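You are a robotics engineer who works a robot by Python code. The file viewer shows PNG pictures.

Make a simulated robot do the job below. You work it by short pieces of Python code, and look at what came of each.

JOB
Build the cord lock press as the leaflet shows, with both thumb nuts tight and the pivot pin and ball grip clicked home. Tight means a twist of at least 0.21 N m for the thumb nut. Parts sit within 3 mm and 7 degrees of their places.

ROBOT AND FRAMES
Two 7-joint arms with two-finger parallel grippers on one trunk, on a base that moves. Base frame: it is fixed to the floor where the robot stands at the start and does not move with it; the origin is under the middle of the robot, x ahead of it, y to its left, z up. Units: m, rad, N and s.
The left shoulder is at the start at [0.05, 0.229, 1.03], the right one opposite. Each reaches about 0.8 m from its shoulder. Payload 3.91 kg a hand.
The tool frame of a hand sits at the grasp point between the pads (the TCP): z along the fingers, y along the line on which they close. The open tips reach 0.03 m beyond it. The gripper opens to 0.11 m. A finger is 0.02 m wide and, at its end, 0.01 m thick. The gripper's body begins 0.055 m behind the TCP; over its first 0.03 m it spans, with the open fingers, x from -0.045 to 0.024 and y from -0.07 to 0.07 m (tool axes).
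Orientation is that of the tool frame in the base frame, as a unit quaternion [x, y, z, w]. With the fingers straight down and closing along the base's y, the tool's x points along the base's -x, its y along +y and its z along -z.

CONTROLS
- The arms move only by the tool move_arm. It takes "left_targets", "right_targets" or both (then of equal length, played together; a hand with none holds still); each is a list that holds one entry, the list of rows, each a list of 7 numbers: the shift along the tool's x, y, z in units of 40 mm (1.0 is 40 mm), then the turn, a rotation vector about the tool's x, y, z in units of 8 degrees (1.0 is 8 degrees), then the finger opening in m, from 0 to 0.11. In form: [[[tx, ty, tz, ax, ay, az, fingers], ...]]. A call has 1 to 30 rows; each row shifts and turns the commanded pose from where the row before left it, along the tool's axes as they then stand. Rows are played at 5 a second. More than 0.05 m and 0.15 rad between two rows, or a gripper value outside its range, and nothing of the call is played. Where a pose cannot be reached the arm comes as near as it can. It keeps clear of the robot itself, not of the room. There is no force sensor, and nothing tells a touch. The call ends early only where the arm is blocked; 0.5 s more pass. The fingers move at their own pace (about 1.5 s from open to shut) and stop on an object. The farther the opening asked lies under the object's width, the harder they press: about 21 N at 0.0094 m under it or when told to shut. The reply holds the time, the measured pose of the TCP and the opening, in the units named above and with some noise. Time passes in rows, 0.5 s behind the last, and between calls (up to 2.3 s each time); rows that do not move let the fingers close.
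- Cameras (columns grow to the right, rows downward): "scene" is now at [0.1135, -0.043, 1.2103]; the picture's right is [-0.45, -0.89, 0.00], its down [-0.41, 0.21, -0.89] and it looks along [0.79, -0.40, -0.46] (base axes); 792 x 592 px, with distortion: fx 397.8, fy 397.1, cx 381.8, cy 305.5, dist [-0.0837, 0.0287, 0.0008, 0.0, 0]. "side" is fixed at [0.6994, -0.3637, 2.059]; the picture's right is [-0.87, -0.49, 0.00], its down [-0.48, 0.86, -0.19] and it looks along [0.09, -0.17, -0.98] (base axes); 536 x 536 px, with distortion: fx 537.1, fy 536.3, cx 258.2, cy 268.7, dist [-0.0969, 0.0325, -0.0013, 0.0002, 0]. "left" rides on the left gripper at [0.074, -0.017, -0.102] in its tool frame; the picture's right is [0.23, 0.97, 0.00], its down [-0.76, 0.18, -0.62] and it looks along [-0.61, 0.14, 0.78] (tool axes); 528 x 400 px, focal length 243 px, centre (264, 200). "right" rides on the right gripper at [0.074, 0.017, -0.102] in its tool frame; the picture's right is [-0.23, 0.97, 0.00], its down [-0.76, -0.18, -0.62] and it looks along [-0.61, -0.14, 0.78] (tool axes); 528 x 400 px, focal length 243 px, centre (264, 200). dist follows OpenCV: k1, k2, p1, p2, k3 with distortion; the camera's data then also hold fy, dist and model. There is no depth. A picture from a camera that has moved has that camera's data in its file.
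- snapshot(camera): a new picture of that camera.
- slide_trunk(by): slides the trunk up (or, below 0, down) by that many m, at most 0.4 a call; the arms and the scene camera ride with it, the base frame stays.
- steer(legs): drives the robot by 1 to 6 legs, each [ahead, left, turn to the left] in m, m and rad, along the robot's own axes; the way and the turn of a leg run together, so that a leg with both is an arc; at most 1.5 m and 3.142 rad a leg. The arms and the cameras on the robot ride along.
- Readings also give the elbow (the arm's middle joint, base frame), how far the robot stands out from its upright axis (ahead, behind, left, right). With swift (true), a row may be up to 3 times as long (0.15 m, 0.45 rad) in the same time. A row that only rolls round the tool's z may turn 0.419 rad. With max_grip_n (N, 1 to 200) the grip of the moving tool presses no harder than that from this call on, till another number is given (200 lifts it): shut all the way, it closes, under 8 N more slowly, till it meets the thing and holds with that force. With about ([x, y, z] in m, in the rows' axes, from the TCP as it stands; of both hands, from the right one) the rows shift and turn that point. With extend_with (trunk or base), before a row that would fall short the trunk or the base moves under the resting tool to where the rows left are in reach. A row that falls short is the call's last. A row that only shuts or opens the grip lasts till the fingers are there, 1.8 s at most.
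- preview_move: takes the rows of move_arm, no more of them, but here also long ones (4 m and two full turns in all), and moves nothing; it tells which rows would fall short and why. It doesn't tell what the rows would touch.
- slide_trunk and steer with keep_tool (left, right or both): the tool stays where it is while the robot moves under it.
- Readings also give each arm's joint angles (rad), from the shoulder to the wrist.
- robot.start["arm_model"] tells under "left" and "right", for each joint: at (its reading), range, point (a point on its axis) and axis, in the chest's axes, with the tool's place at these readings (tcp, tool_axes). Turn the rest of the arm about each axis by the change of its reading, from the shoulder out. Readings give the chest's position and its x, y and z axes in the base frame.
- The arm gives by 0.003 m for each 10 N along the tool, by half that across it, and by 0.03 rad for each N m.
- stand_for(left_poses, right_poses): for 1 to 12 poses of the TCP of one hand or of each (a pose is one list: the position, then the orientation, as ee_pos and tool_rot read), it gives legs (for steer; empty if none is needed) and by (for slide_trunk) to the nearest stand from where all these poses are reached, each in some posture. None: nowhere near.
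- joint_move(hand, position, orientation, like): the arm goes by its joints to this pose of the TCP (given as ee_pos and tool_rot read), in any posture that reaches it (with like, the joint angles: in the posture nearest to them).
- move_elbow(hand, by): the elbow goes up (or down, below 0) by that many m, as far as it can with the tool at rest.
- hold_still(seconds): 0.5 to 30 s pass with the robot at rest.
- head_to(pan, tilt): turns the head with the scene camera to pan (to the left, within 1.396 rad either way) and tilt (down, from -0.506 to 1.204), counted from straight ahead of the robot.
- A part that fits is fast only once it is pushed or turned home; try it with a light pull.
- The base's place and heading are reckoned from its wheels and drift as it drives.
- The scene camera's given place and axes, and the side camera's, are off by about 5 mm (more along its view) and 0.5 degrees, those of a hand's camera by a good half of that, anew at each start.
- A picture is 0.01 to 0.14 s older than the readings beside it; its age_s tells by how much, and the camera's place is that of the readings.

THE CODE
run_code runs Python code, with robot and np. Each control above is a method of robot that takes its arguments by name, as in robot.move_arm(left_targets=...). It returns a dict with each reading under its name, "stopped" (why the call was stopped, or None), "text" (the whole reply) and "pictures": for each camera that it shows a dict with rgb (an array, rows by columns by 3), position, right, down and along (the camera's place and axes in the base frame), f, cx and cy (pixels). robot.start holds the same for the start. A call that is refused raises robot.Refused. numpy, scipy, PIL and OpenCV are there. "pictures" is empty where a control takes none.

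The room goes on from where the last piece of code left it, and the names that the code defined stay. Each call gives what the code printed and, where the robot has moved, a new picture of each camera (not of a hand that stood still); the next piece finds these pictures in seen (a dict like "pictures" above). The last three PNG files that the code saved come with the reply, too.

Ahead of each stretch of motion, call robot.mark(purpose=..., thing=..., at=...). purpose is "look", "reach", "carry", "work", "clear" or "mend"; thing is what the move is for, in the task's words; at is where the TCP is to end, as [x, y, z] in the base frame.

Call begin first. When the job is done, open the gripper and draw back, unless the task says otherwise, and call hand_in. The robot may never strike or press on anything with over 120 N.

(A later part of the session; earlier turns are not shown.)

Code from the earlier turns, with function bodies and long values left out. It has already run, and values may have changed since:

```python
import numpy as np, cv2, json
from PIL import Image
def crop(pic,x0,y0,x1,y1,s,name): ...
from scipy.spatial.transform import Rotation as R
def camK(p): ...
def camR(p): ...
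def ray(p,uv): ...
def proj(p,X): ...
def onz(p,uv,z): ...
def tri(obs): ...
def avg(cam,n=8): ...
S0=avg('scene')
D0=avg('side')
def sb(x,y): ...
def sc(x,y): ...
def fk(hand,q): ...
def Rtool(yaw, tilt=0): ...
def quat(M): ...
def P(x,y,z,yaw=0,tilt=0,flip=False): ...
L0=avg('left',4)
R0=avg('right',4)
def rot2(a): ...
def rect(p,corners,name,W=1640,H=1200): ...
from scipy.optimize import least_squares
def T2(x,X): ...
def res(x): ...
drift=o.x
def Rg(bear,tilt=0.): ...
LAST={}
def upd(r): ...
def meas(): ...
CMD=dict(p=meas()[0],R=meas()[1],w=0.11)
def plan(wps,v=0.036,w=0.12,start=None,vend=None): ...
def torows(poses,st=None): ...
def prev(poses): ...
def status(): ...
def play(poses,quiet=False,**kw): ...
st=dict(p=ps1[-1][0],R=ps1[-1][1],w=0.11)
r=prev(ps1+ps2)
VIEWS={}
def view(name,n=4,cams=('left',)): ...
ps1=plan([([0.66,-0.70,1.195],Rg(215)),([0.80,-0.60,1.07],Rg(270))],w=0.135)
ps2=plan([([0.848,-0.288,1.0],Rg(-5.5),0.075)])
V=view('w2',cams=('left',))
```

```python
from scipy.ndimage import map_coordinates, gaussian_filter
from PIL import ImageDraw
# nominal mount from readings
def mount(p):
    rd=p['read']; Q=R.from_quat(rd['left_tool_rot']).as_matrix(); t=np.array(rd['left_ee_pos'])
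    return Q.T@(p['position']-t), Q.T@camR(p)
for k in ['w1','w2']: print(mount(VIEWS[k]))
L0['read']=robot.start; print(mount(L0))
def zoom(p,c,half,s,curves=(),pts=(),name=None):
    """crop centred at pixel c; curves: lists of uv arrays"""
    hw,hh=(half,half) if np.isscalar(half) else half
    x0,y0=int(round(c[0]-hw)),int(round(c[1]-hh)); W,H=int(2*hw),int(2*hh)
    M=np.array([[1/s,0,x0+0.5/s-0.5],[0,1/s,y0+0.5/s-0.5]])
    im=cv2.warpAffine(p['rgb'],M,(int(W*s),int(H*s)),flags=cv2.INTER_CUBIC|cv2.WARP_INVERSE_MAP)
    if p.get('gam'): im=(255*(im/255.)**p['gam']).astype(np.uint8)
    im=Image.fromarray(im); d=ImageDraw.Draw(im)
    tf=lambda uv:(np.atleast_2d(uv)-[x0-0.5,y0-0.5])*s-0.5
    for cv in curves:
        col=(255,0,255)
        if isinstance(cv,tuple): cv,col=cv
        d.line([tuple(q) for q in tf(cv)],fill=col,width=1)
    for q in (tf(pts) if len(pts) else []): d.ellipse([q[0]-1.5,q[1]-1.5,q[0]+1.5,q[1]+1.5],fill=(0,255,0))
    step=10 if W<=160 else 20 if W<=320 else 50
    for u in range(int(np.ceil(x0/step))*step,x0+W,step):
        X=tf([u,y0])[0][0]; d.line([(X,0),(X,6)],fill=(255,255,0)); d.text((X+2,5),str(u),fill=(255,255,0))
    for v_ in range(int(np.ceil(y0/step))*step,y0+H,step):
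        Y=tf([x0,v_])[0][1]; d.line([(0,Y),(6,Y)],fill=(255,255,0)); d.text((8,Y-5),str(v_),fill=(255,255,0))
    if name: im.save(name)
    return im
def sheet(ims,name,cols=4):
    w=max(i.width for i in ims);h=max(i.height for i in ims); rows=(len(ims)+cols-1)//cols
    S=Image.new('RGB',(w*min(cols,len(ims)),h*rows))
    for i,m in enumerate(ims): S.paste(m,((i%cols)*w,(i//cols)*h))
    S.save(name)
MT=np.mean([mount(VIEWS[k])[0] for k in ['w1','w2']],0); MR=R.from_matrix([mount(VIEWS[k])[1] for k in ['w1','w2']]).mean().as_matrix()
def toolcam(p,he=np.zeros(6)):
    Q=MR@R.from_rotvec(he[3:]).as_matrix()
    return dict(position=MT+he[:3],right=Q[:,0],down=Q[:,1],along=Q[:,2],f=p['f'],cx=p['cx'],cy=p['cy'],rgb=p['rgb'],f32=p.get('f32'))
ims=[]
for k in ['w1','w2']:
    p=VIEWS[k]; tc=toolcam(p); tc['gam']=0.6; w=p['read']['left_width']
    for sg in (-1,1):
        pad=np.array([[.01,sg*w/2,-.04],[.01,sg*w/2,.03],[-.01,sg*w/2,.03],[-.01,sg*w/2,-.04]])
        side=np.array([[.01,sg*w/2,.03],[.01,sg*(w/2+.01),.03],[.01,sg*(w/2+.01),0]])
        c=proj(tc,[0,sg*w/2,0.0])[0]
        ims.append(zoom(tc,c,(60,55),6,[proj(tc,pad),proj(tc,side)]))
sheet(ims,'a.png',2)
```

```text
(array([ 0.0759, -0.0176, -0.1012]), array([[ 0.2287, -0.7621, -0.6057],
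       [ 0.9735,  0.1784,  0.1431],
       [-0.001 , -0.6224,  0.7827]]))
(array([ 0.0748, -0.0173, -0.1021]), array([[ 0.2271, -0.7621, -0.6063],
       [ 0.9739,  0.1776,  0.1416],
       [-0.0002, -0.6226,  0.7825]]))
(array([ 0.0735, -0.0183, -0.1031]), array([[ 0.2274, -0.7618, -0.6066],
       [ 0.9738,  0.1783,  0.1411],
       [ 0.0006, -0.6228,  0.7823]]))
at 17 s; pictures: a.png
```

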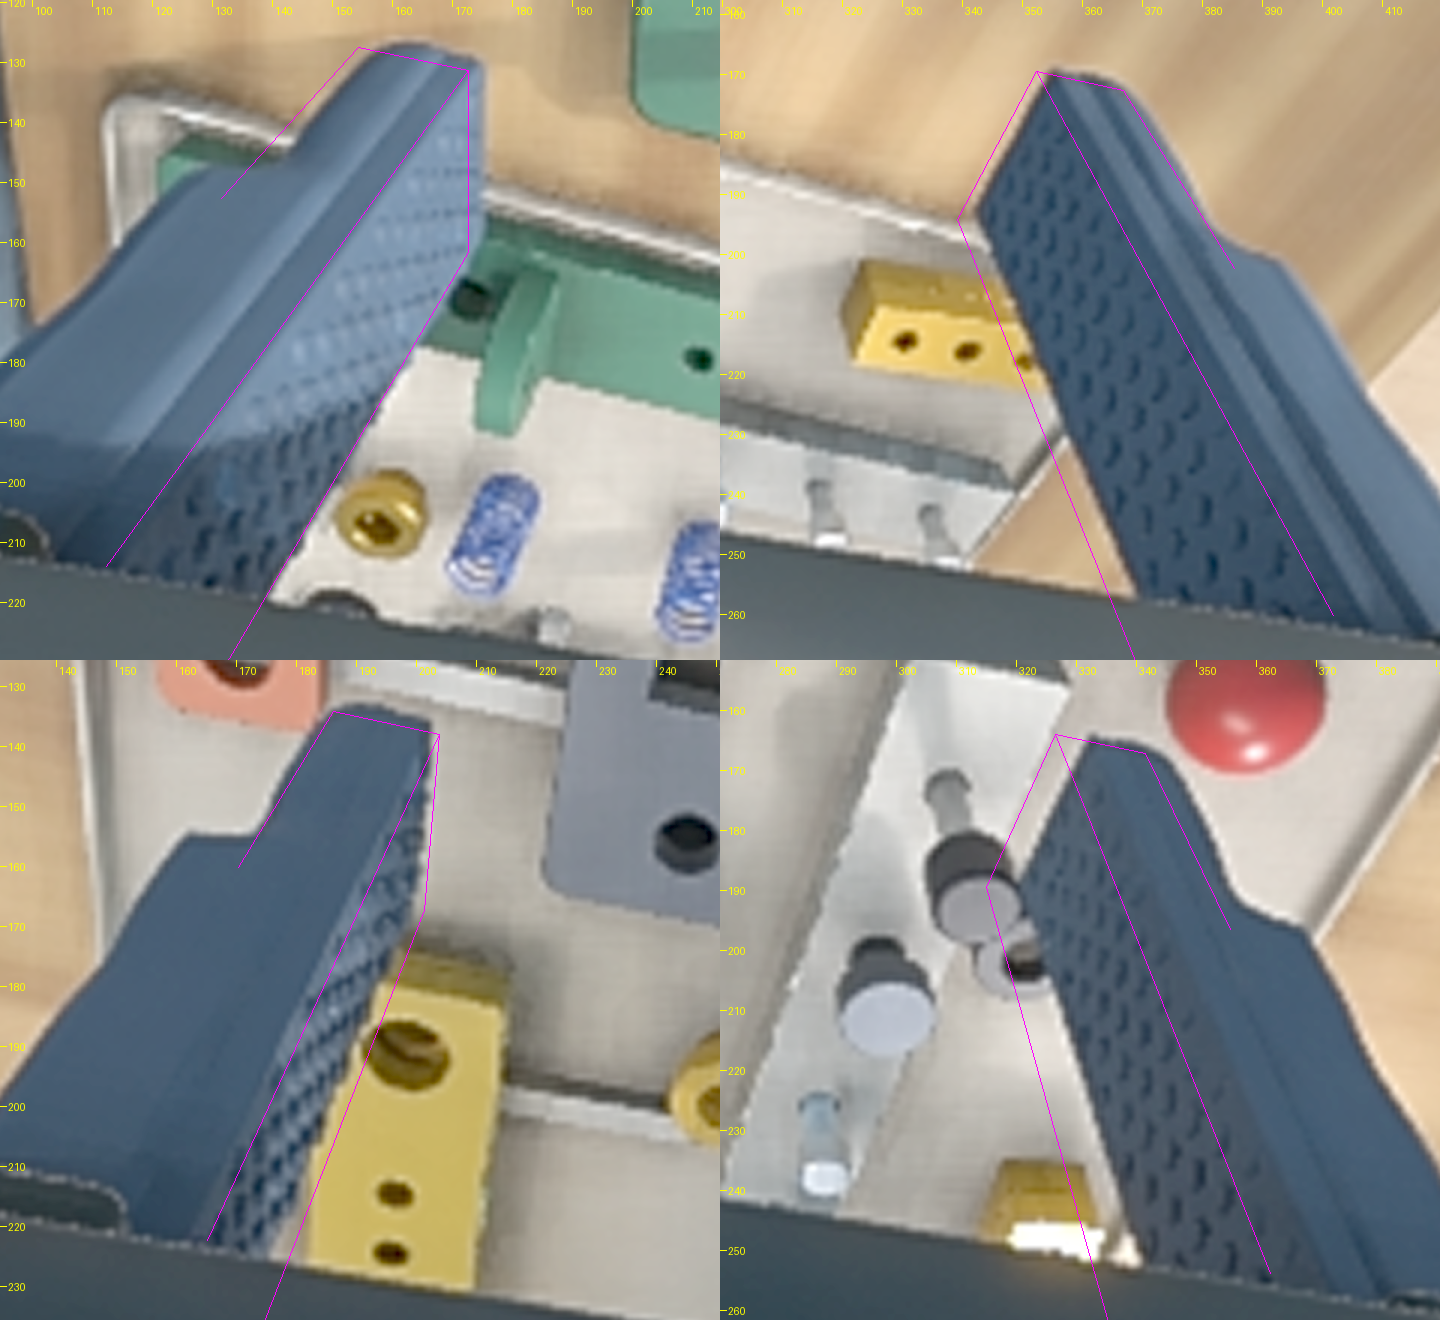

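```python
r=robot.snapshot(camera='left'); print(r['text'], r['taken']); q=r['pictures']['left']
for nm,p in [('w2',VIEWS['w2']),('seen',seen['left']),('new',q)]:
    print(nm,p['position'],p['along'],p['right'],p['age_s'])
ims=[zoom(p,(265,150),(90,30),6) for p in [VIEWS['w2'],seen['left'],q]]
sheet(ims,'a.png',1)
```

```text
taken 
w2 [ 0.9245 -0.2782  1.1012] [-0.6168 -0.0868 -0.7823] [ 0.1367 -0.9906  0.0022] 0.116
seen [ 0.9245 -0.2782  1.1012] [-0.6168 -0.0868 -0.7823] [ 0.1367 -0.9906  0.0022] 0.116
new [ 0.9245 -0.2782  1.1012] [-0.6168 -0.0868 -0.7823] [ 0.1367 -0.9906  0.0022] 0.116
at 17 s; pictures: a.png
```

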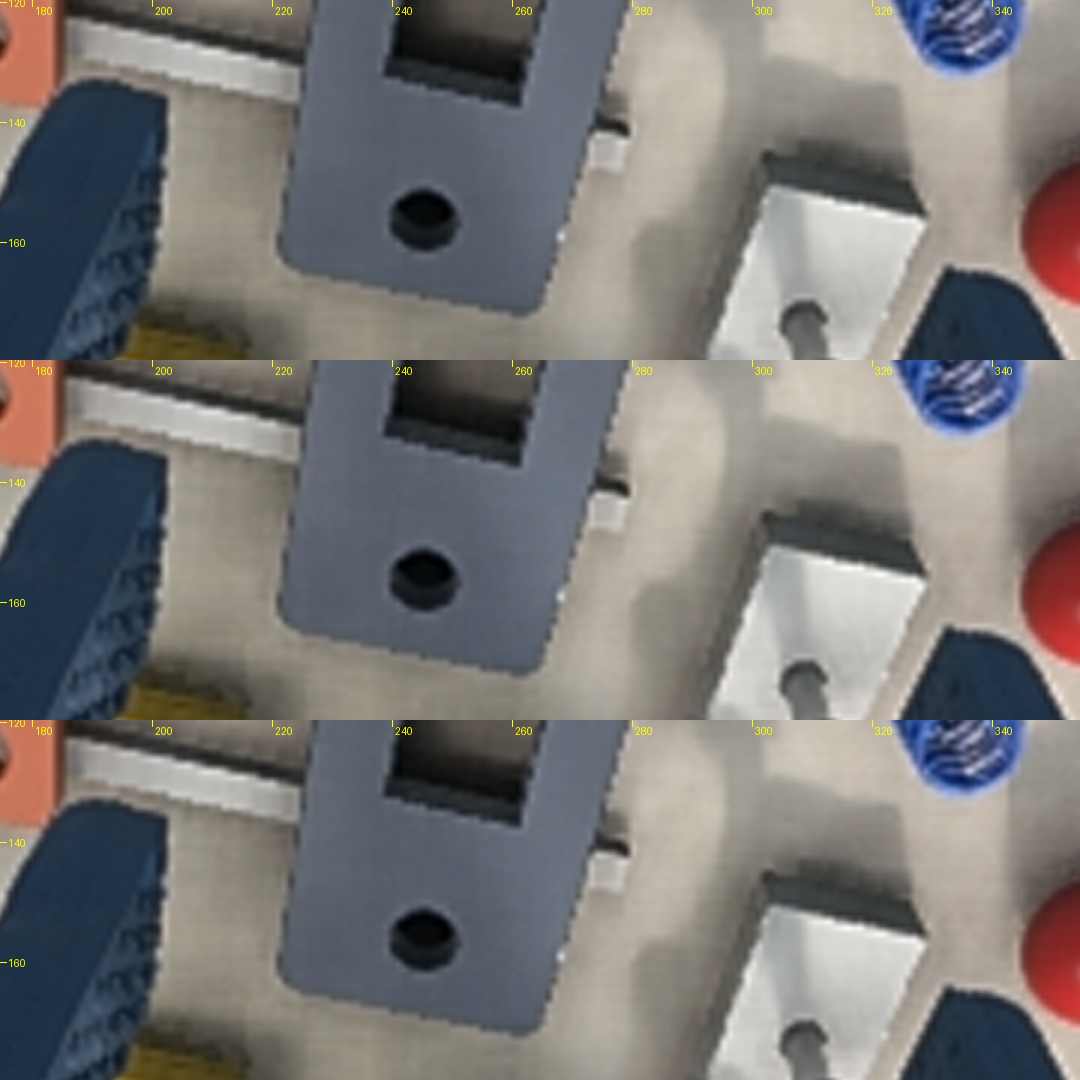

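```python
tmp=[]
for i in range(4):
    r=robot.hold_still(seconds=0.5); upd(r); status()
    q=robot.snapshot(camera='left')['pictures']['left']; q['read']=dict(LAST); tmp.append(q)
    print('   ',LAST['left_tool_rot'],q['position'],q['along'],q['right'],q['age_s'],mount(q)[0])
    print('   fk',np.array(LAST['chest position'])+np.array(LAST['chest axes']).T@fk('left',LAST['left_joint angles'])[0])
def shift(a,b,box):
    x0,y0,x1,y1=box
    A=a['rgb'][y0:y1,x0:x1].astype(np.float32).mean(2);B=b['rgb'][y0:y1,x0:x1].astype(np.float32).mean(2)
    W=np.eye(2,3,dtype=np.float32); cv2.findTransformECC(A,B,W,cv2.MOTION_TRANSLATION,(3,100,1e-6),None,3); return W[:,2].copy()
for q in tmp: print(shift(VIEWS['w2'],q,(215,0,380,140)), shift(VIEWS['w2'],q,(335,175,400,240)))
```

```text
t 17.2 tcp [ 0.8484 -0.2887  0.9992] err mm [ 0.4 -0.7 -0.8] rot mrad [-2.   0.1  4. ] w 0.0754 q [1.881, 2.012, -1.639, 1.347, -1.747, 1.747, 0.342] elb [0.5729, -0.183, 1.1392] chest [0.1338, -0.4633, 1.1767]  
    [0.999, -0.046, 0.0, 0.001] [ 0.9245 -0.2782  1.1013] [-0.6168 -0.087  -0.7823] [ 0.1367 -0.9906  0.0024] 0.126 [ 0.0748 -0.0172 -0.1021]
   fk [ 0.8483 -0.2873  0.9999]
t 17.7 tcp [ 0.8483 -0.2887  0.9992] err mm [ 0.3 -0.7 -0.8] rot mrad [-2.   0.1  4. ] w 0.0754 q [1.881, 2.012, -1.639, 1.347, -1.747, 1.747, 0.342] elb [0.5729, -0.183, 1.1392] chest [0.1338, -0.4633, 1.1767]  
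    [0.999, -0.046, 0.0, 0.001] [ 0.9245 -0.2781  1.1012] [-0.6168 -0.0871 -0.7823] [ 0.1368 -0.9906  0.0025] 0.103 [ 0.0749 -0.0174 -0.102 ]
   fk [ 0.8483 -0.2873  0.9999]
t 18.2 tcp [ 0.8484 -0.2887  0.9992] err mm [ 0.4 -0.7 -0.8] rot mrad [-2.   0.1  4. ] w 0.0754 q [1.881, 2.012, -1.639, 1.347, -1.747, 1.747, 0.342] elb [0.5729, -0.183, 1.1392] chest [0.1338, -0.4633, 1.1767]  
    [0.999, -0.046, 0.0, 0.001] [ 0.9245 -0.2781  1.1012] [-0.6167 -0.0871 -0.7823] [ 0.1367 -0.9906  0.0025] 0.113 [ 0.0748 -0.0173 -0.102 ]
   fk [ 0.8483 -0.2873  0.9999]
t 18.7 tcp [ 0.8484 -0.2887  0.9992] err mm [ 0.4 -0.7 -0.8] rot mrad [-2.   0.1  4. ] w 0.0754 q [1.881, 2.012, -1.639, 1.347, -1.747, 1.747, 0.342] elb [0.5729, -0.183, 1.1392] chest [0.1338, -0.4633, 1.1767]  
    [0.999, -0.046, 0.0, 0.001] [ 0.9245 -0.2781  1.1012] [-0.6167 -0.0871 -0.7823] [ 0.1367 -0.9906  0.0025] 0.123 [ 0.0748 -0.0173 -0.102 ]
   fk [ 0.8483 -0.2873  0.9999]
[-0.021  -0.0437] [-2.0868  1.4007]
[-0.0107 -0.0336] [-2.0863  1.406 ]
[-0.0288 -0.0577] [-2.0801  1.3889]
[-0.0612 -0.0476] [-2.0836  1.3976]
at 19 s; pictures: scene, side
```

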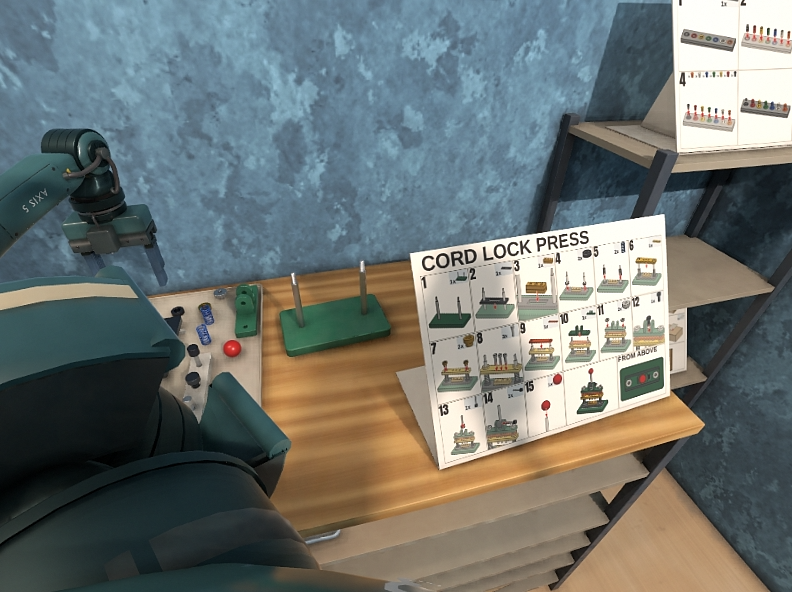

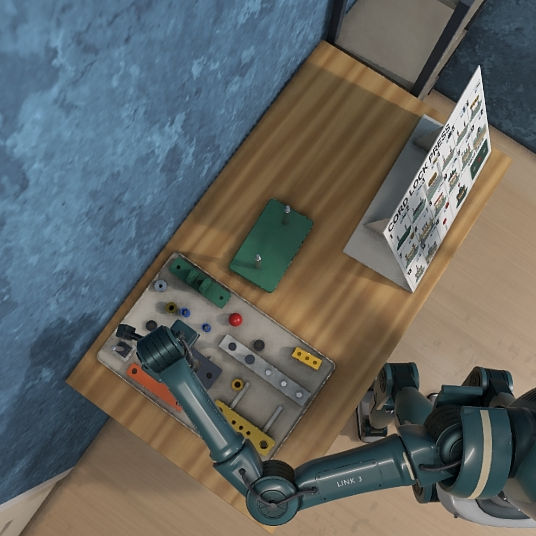

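```python
w2b=dict(tmp[-1]); w2b['f32']=np.mean([q['rgb'].astype(np.float32) for q in tmp],0); w2b['rgb']=(w2b['f32']+.5).astype(np.uint8); w2b['cmd']=dict(CMD); w2b['cam']='left'; VIEWS['w2']=w2b
def grads(p):
    if 'gx' not in p:
        f=p['f32'] if p.get('f32') is not None else p['rgb'].astype(np.float32)
        p['gx']=np.stack([gaussian_filter(f[...,c],0.7,order=(0,1)) for c in range(3)],-1)
        p['gy']=np.stack([gaussian_filter(f[...,c],0.7,order=(1,0)) for c in range(3)],-1)
    return p['gx'],p['gy']
def samp(img,uv,order=1):
    sh=uv.shape[:-1]; c=[uv[...,1].ravel(),uv[...,0].ravel()]
    return np.stack([map_coordinates(img[...,k],c,order=order,mode='constant') for k in range(3)],-1).reshape(*sh,3)
def gnorm(p,uv,n):
    gx,gy=grads(p); return samp(gx,uv)*n[...,0:1]+samp(gy,uv)*n[...,1:2]
def fproj(p,X):
    if 'dist' in p: return proj(p,X)
    Xc=(np.atleast_2d(X)-p['position'])@camR(p); return Xc[:,:2]/Xc[:,2:3]*p['f']+[p['cx'],p['cy']]
def pn(p,X,T):
    uv=fproj(p,X); t=fproj(p,X+T*1e-5)-uv; t/=np.linalg.norm(t,axis=1,keepdims=True)+1e-12
    return uv,np.c_[t[:,1],-t[:,0]]
def edges(p,uv,n,s,thr=2.5):
    d=np.arange(-s-0.5,s+0.51,0.25); g=np.linalg.norm(gnorm(p,uv[:,None]+d[None,:,None]*n[:,None],n[:,None]),axis=-1)
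    g=gaussian_filter(g,(0,1.0))
    pk=(g[:,1:-1]>=g[:,:-2])&(g[:,1:-1]>g[:,2:])
    sc_=np.where(pk,g[:,1:-1]*np.exp(-0.5*(d[1:-1]/s)**2),0); i=sc_.argmax(1)+1; k=np.arange(len(uv))
    a,b,c=g[k,i-1],g[k,i],g[k,i+1]; off=d[i]+0.25*0.5*(a-c)/np.minimum(a-2*b+c,-1e-6)
    ok=(sc_.max(1)>0)&(b>thr)&(np.abs(off)<s+0.5)
    H,W=p['rgb'].shape[:2]; ok&=(uv[:,0]>2)&(uv[:,0]<W-3)&(uv[:,1]>2)&(uv[:,1]<H-3)
    return uv+off[:,None]*n,ok,b
def circle(c,r,a0=0,a1=360,N=48,ax=None):
    a=np.radians(a0+(a1-a0)*(np.arange(N)+.5)/N); e1,e2=(np.array([1.,0,0]),np.array([0,1.,0])) if ax is None else ax
    return np.array(c)+r*(np.cos(a)[:,None]*e1+np.sin(a)[:,None]*e2), -np.sin(a)[:,None]*e1+np.cos(a)[:,None]*e2
def seg(a,b,N=20):
    a,b=np.array(a,float),np.array(b,float); t=(np.arange(N)+.5)/N
    return a+t[:,None]*(b-a),np.tile((b-a)/np.linalg.norm(b-a),(N,1))
def cat(*cs): return np.vstack([c[0] for c in cs]),np.vstack([c[1] for c in cs])
def efit(items,x0,searches=(2.5,1.5,1.0,1.0),prior=None,xs=1e-3):
    """items: list of (view or fn(x)->view, fn(x)->(X,T))"""
    x=np.array(x0,float); V=lambda p,x: p(x) if callable(p) else p
    for s in searches:
        ob=[]
        for p,fn in items:
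            pv=V(p,x); uv,n=pn(pv,*fn(x)); e,ok,b=edges(pv,uv,n,s); ob.append((e,n,ok,np.sqrt(np.minimum(b,15)/15)))
        def res(x):
            rr=[(((fproj(V(p,x),fn(x)[0])-e)*n).sum(1)*w)[ok] for (p,fn),(e,n,ok,w) in zip(items,ob)]
            if prior is not None: rr.append(np.atleast_1d(prior(x)))
            return np.concatenate(rr)
        o=least_squares(res,x,loss='soft_l1',f_scale=0.25,x_scale=xs); x=o.x
    return x,dict(rms=float(np.sqrt(np.mean(o.fun**2))),med=float(np.median(np.abs(o.fun))),n=len(o.fun),pts=[e[ok] for e,n,ok,w in ob])
def coarse(p,X,T,rng):
    uv,n=pn(p,X,T); g=np.arange(-rng,rng+.1,0.5); G=np.stack(np.meshgrid(g,g),-1).reshape(-1,2)
    s=np.sqrt(np.linalg.norm(gnorm(p,uv[None]+G[:,None],n[None]),axis=-1)).mean(1); i=s.argmax(); return G[i],s[i]
def circ(p,X,r,rng=5,arc=(0,360),fixr=False,sphere=False):
    X=np.array(X,float); ax=None
    if sphere:
        d=X-p['position']; d/=np.linalg.norm(d); e1=np.cross(d,camR(p)[:,0]); e1/=np.linalg.norm(e1); ax=(e1,np.cross(d,e1))
    best=max(((*coarse(p,*circle(X,r*k,*arc,ax=ax),rng),k) for k in ([1] if fixr else [0.9,1,1.1])),key=lambda t:t[1])
    X=onz(p,fproj(p,X)[0]+best[0],X[2]); r0=r
    fn=lambda x: circle([x[0],x[1],X[2]],x[2],*arc,ax=ax)
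    x,inf=efit([(p,fn)],[X[0],X[1],r*best[2]],(1.5,1,1),prior=(lambda x:(x[2]-r0)*(1e5 if fixr else 1e2)))
    C_=np.array([x[0],x[1],X[2]]); inf.update(X=C_,r=x[2],uv=fproj(p,C_)[0],curve=fproj(p,circle(C_,x[2],0,367.5,49,ax=ax)[0]))
    return inf
def show(p,inf,label='',half=None,size=260):
    half=half or int(max(8,np.ptp(inf['curve'],axis=0).max()*0.9)); im=zoom(p,inf['uv'],half,size/(2*half),[inf['curve']])
    ImageDraw.Draw(im).text((20,size-14),label,fill=(0,255,255)); return im
# landmarks (start frame), radius
LM0={'g1':([0.9138,-0.3198,0.85],.0068),'g2':([0.7925,-0.3053,0.85],.0068),'o1':([0.9438,-0.2286,0.8487],.0068),'o2':([0.8223,-0.2176,0.8469],.0068),
'y1':([0.7365,-0.2451,0.853],.0105),'y2':([0.6149,-0.2312,0.853],.0105),'b1':([0.9787,-0.4835,0.845],.0045),'b2':([0.8561,-0.4698,0.845],.0045),
'ball':([0.8041,-0.4402,0.8471],.015),'plg':([0.7307,-0.3797,0.87],.0105),'pin':([0.7766,-0.3849,0.89],.008),'bush2':([0.7275,-0.3178,0.85],.013),'bush1':([0.9433,-0.394,0.85],.013),
'spc2':([0.7283,-0.4181,0.845],.012),'spc1':([0.9626,-0.3368,0.845],.012),'d2':([0.6223,-0.4417,0.8569],.0042),'nutN':([0.6696,-0.1916,0.8452],.015),'nutF':([0.991,-0.4251,0.848],.015),
'p1':([0.6823,-0.3743,0.88],.0062),'p2':([0.6402,-0.3695,0.88],.0062),'p3':([0.5997,-0.3651,0.88],.0062),'t1':([0.8163,-0.568,0.974],.003),'t2':([0.8128,-0.6913,0.974],.003)}
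LM={k:T2(drift,v[0])[0] for k,v in LM0.items()}; RAD={k:v[1] for k,v in LM0.items()}
for k in ['w1','w2']:
    p=VIEWS[k]; im=zoom(p,(264,135),(200,135),4,[fproj(p,circle(LM[n],RAD[n],0,367.5,49)[0]) for n in LM if (LM[n]-p['position'])@p['along']>0.05],name='a.png' if k=='w1' else 'b.png')
```

```text
at 19 s; pictures: a.png, b.png
```

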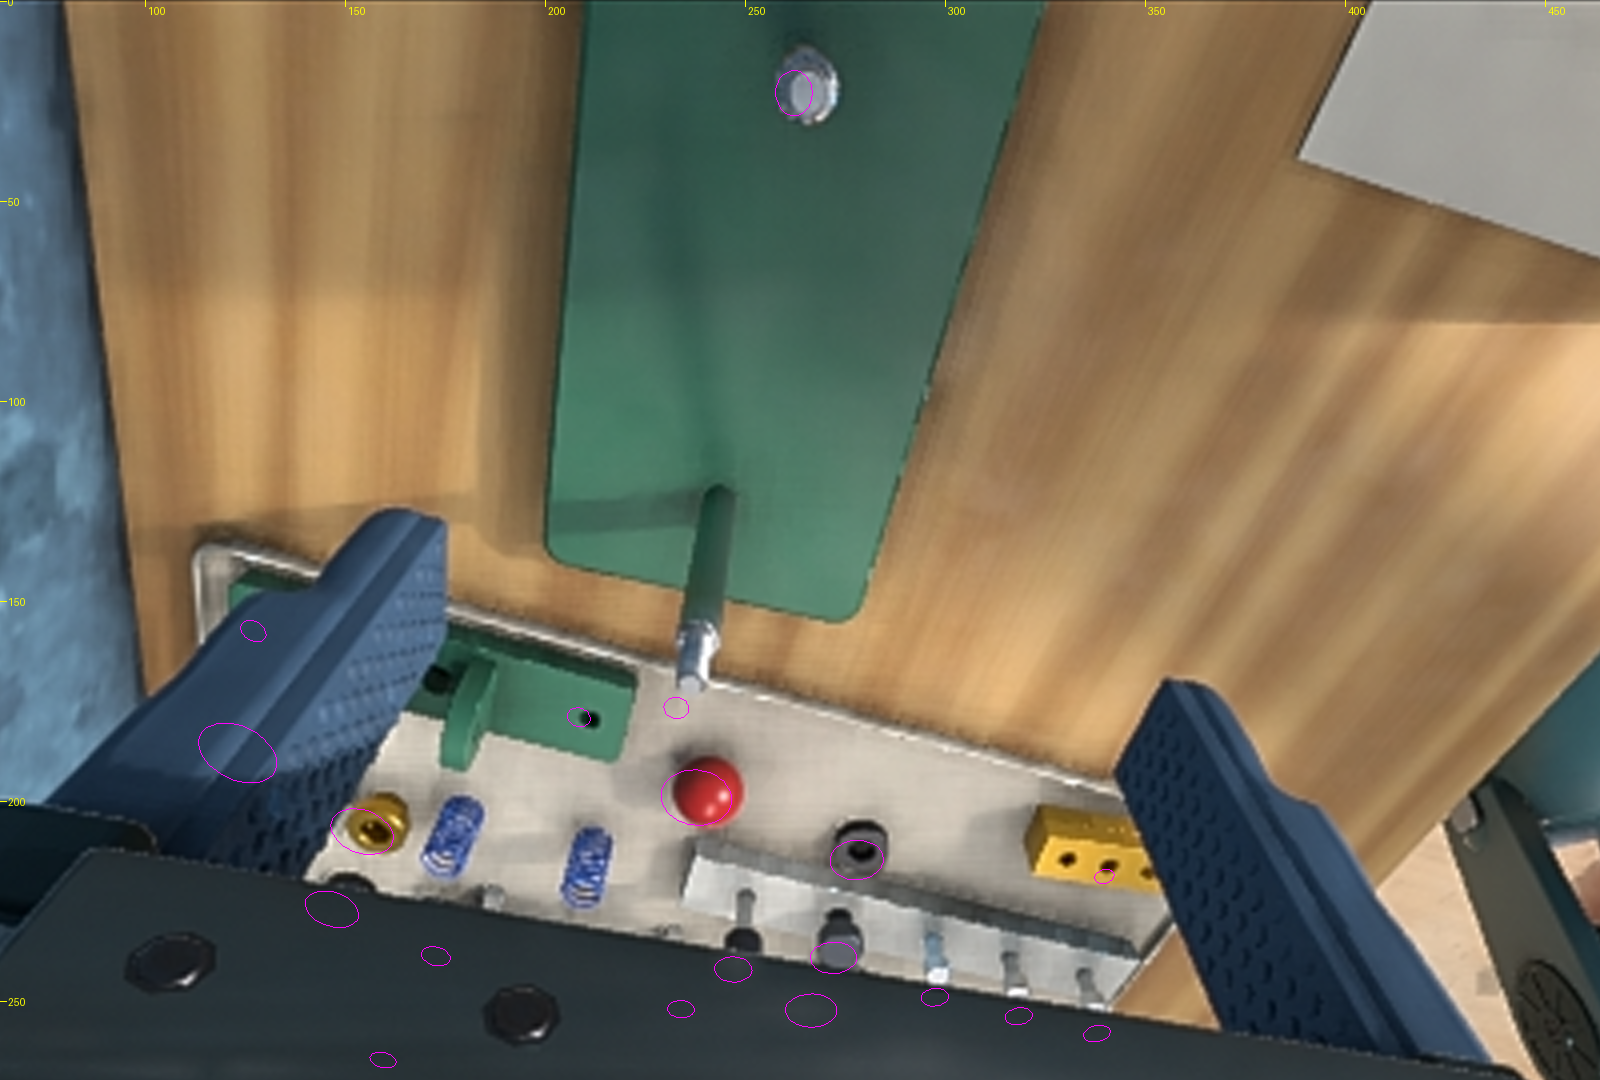

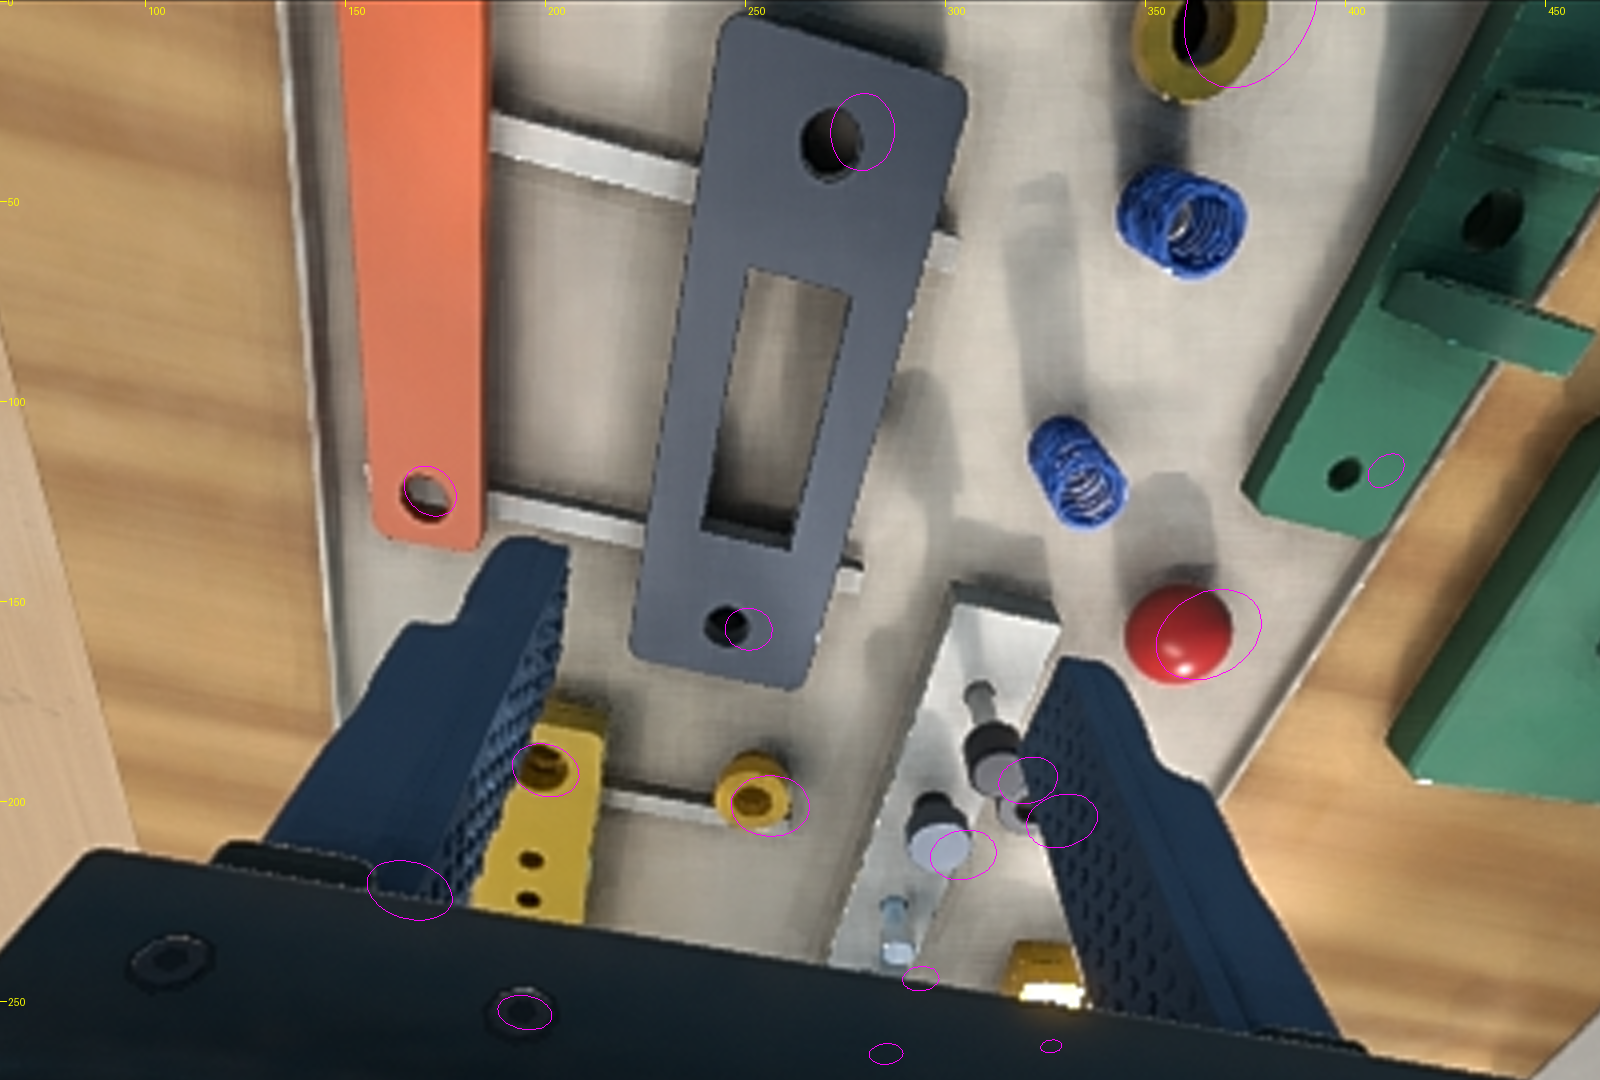

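```python
VIEWS.update(S0=S0,D0=D0,L0=L0,R0=R0)
for k,(x,r) in {'b3':([0.917,-0.4767,0.845],.006),'y3':([0.696,-0.2405,0.853],.0042),'y4':([0.6757,-0.238,0.853],.0042),'y5':([0.6555,-0.236,0.853],.0042),'d1':([0.642,-0.442,0.857],.0042),'d3':([0.602,-0.441,0.857],.0042),
  'spr1':([0.9073,-0.3999,0.87],.0085),'spr2':([0.8486,-0.3931,0.87],.0085)}.items(): LM[k]=T2(drift,x)[0];RAD[k]=r
for k in ['g1','g2','o1','o2']: RAD[k]=0.0065
z4=lambda x,y:(64+x/4-.375,y/4-.375)
sc=lambda x,y:(80+x/4-.375,180+y/4-.375); sb=lambda x,y:(260+x/5-.4,200+y/5-.4); lb=lambda x,y:(x/5-.4,60+y/5-.4)
G={'w1':{k:z4(*v) for k,v in dict(t2=(803,92),t1=(689,684),b2=(590,719),b3=(438,679),ball=(708,790),bush1=(375,828),spc2=(861,851),plg=(839,953),d1=(1068,859),d2=(1109,866),d3=(1147,873),p1=(938,973)).items()},
'w2':{k:z4(*v) for k,v in dict(g1=(831,144),g2=(727,625),o2=(425,498),y1=(542,767),y3=(531,860),y4=(528,900),bush2=(752,801),ball=(1178,634),b2=(1344,474),b3=(1492,220),pin=(1000,775),plg=(940,847),p1=(898,951),spr1=(1199,229),spr2=(1091,492),bush1=(1203,30)).items()},
'D0':{k:sc(*v) for k,v in dict(b1=(393,348),b2=(565,471),nutF=(322,424),nutN=(613,1071),bush1=(365,511),bush2=(630,819),spr1=(420,529),spr2=(505,591),spc1=(286,583),spc2=(717,660),ball=(622,558),pin=(609,666),plg=(679,717),p1=(752,769),p2=(816,815),p3=(878,859),g1=(343,651),g2=(517,781),o1=(218,764),o2=(396,890),y1=(554,925),y2=(736,1058),y3=(615,969),y4=(644,991),y5=(673,1012),d1=(877,695),d2=(908,713),d3=(940,730)).items()},
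'S0':{k:sb(*v) for k,v in dict(ball=(698,428),y1=(328,578),y2=(416,755),y3=(354,633),y4=(369,660),y5=(383,689),o1=(139,399),o2=(191,516),g2=(415,494),nutN=(247,720),bush2=(510,555),d1=(913,564),d2=(945,587),d3=(978,612),plg=(651,474),p3=(795,631),p2=(743,574),b2=(694,373)).items()},
'L0':{k:lb(*v) for k,v in dict(y2=(443,385),y5=(454,510),y4=(458,561),bush2=(250,637)).items()}}
OBS={}
def fitlm(vn,k,uv,rng=1.5,**kw):
    p=VIEWS[vn]; X=onz(p,uv,LM[k][2]); r=kw.pop('r',RAD[k])
    inf=circ(p,X,r,rng=rng,sphere=(k=='ball'),**kw); OBS[(vn,k)]=inf['uv']; return inf
ims={}
for vn in G:
    for k,uv in G[vn].items():
        kw={}
        if k.startswith('bush'): kw=dict(r=0.0062)
        if k=='t1' or k=='t2': kw=dict(r=0.0026)
        inf=fitlm(vn,k,uv,**kw); ims.setdefault(vn,[]).append(show(VIEWS[vn],inf,f"{vn} {k} r{inf['r']*1e3:.1f} e{inf['med']:.2f}",size=200))
sheet(ims['w1']+ims['w2']+ims['L0'],'a.png',8); sheet(ims['D0']+ims['S0'],'b.png',8)
```

```text
at 19 s; pictures: a.png, b.png
```

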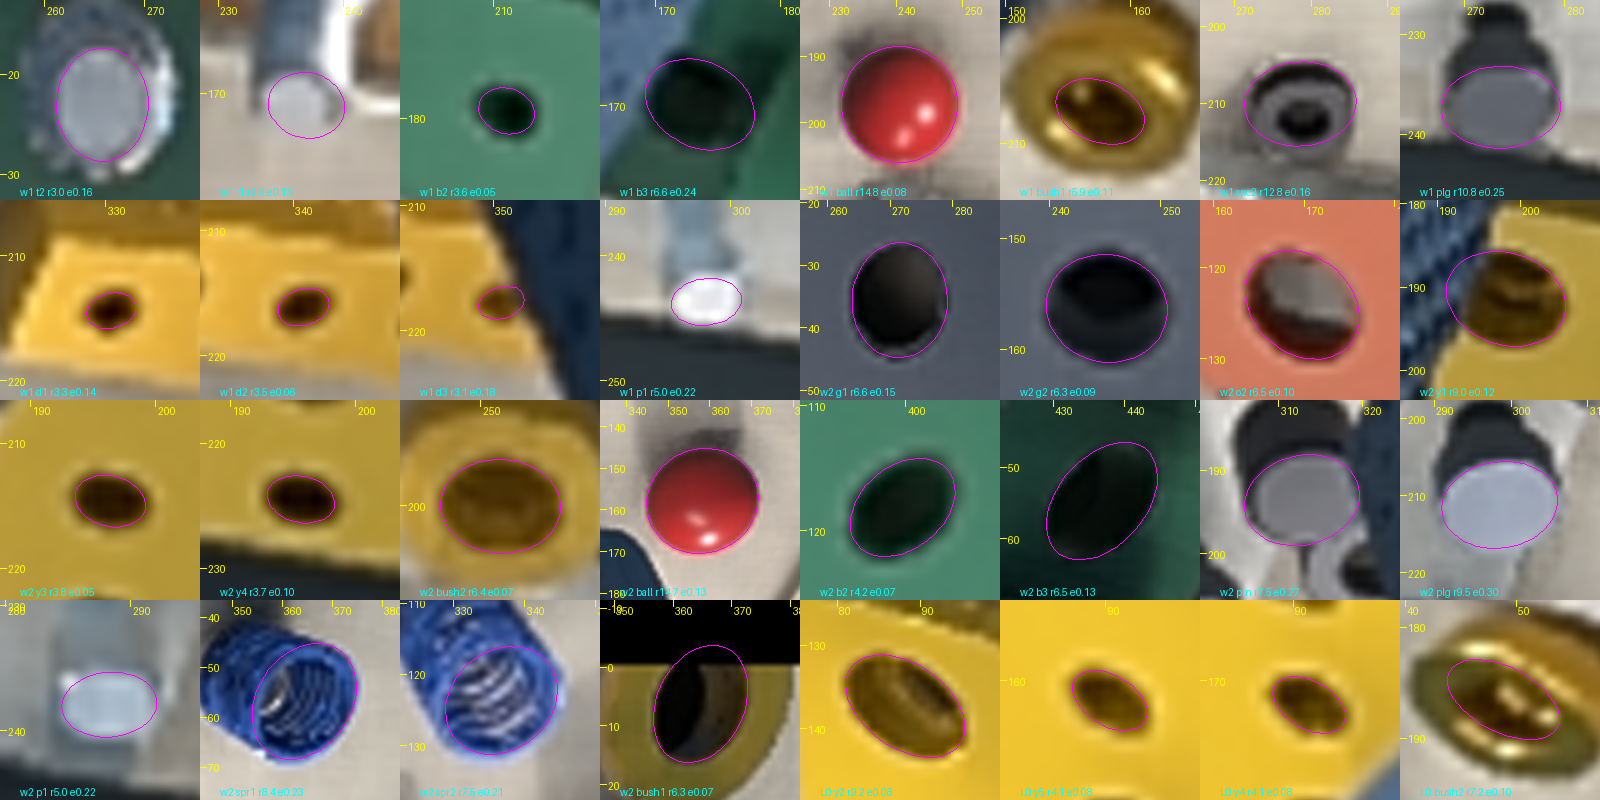

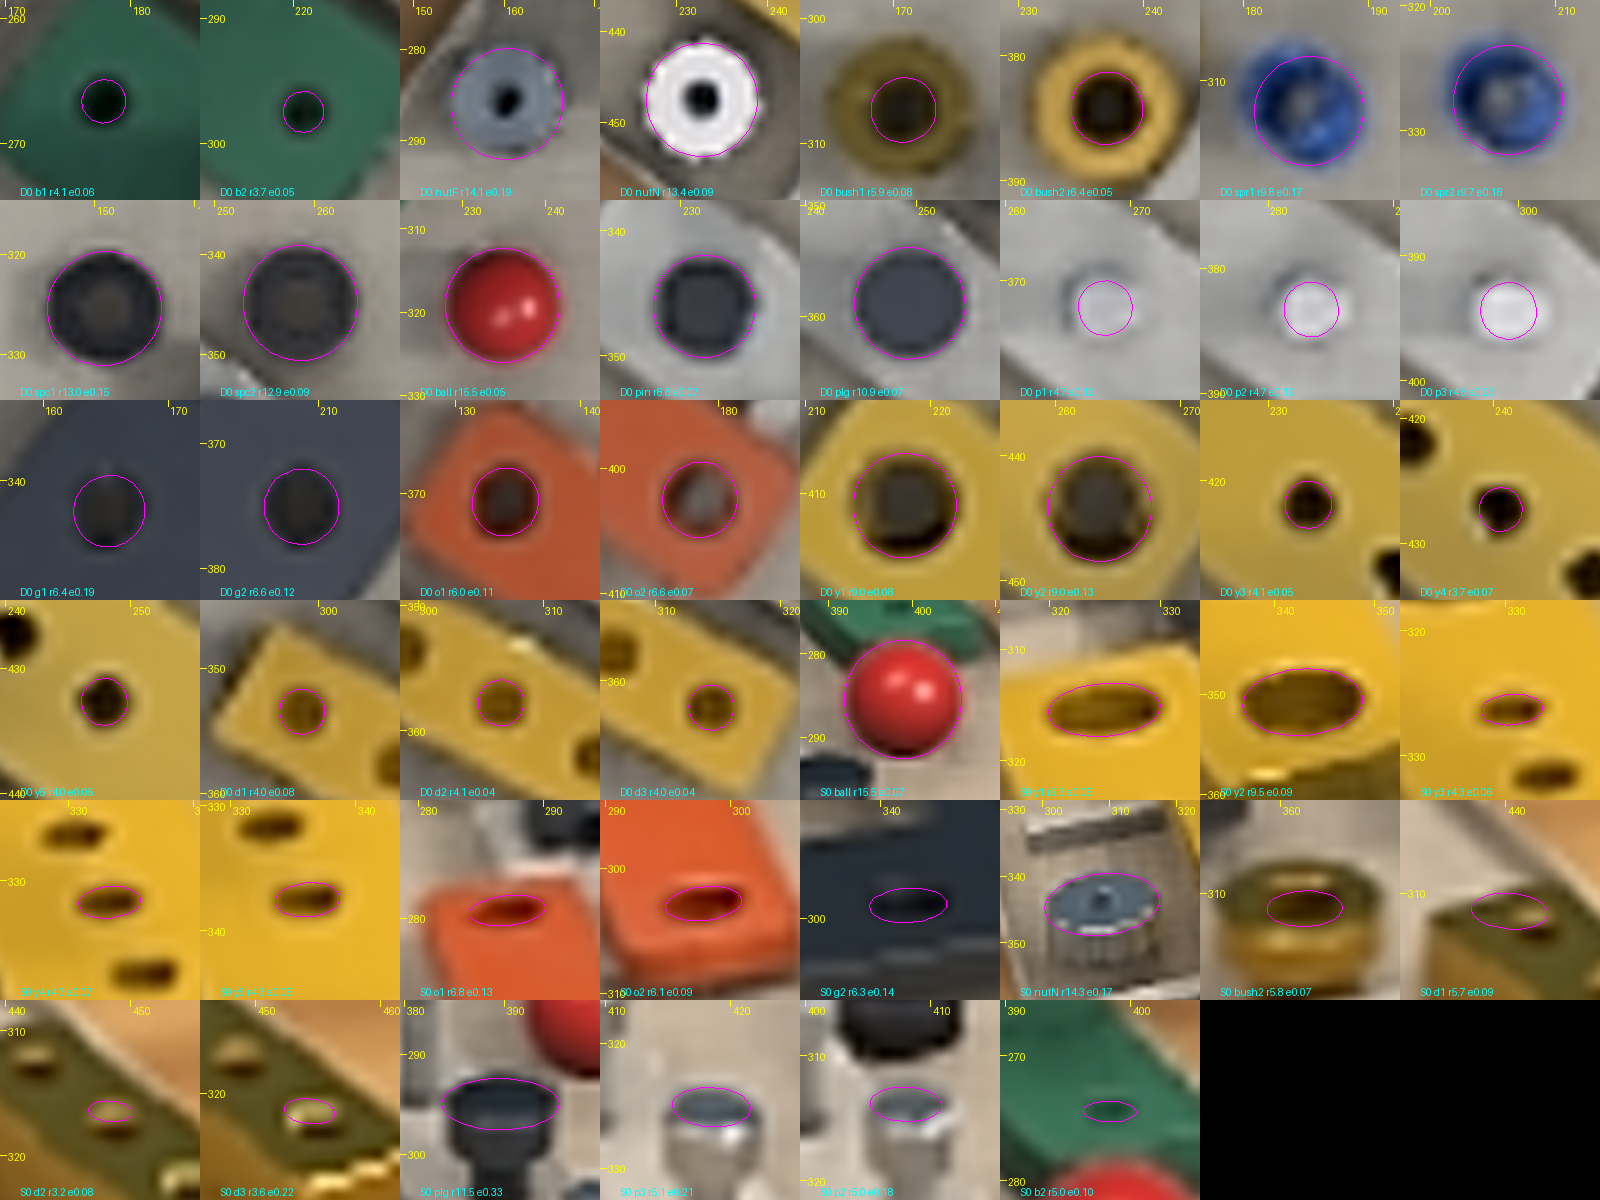

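```python
for k in [('w1','spc2'),('S0','d1'),('S0','d2'),('S0','d3'),('S0','plg'),('w1','b3')]: OBS.pop(k,None)
MT=np.array([0.0745,-0.0174,-0.102])
def padlines(w,hw=0.01,tip=0.03):
    cs=[]
    for sg in (-1,1):
        cs+= [seg([-hw,sg*w/2,0.028],[-hw,sg*w/2,-0.005],20),seg([-hw+.002,sg*w/2,tip],[hw-.002,sg*w/2,tip],14),seg([hw,sg*w/2,0.027],[hw,sg*w/2,-0.025],20)]
    return cat(*cs)
def tcv(p):
    grads(p)
    def f(x):
        t=toolcam(p,x[:6]); t['gx'],t['gy']=p['gx'],p['gy']; return t
    return f
items=[(tcv(VIEWS[k]),(lambda x,w=w:padlines(w,x[6]))) for k,w in [('w1',0.11),('w2',0.075)]]+[(tcv(L0),(lambda x:padlines(0.11,x[6])))]
x,inf=efit(items,[0,-0.0015,0,0,0,0,0.01],(2,1.5,1,1),prior=lambda x:np.r_[x[:3]/0.003,x[3:6]/0.005,(x[6]-.01)/.0005]*0.3)
print(x,inf['rms'],inf['med'],inf['n']); he_f=x
ims=[]
for i,(k,w) in enumerate([('w1',0.11),('w2',0.075)]):
    p=VIEWS[k]; tc=toolcam(p,x[:6]); tc['gam']=0.6
    for sg in (-1,1):
        pad=np.array([[x[6],sg*w/2,-.04],[x[6],sg*w/2,.03],[-x[6],sg*w/2,.03],[-x[6],sg*w/2,-.04]])
        ims.append(zoom(tc,proj(tc,[0,sg*w/2,0.005])[0],(50,45),6,[proj(tc,pad)],inf['pts'][i]))
sheet(ims,'a.png',2)
zoom(VIEWS['w1_scene'],(280,260),(130,140),5,name='b.png')
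```

```text
[-0.0011 -0.0014  0.0003  0.0014  0.0017 -0.0035  0.0097] 0.3143549016947429 0.1757798962276077 325
at 19 s; pictures: a.png, b.png
```

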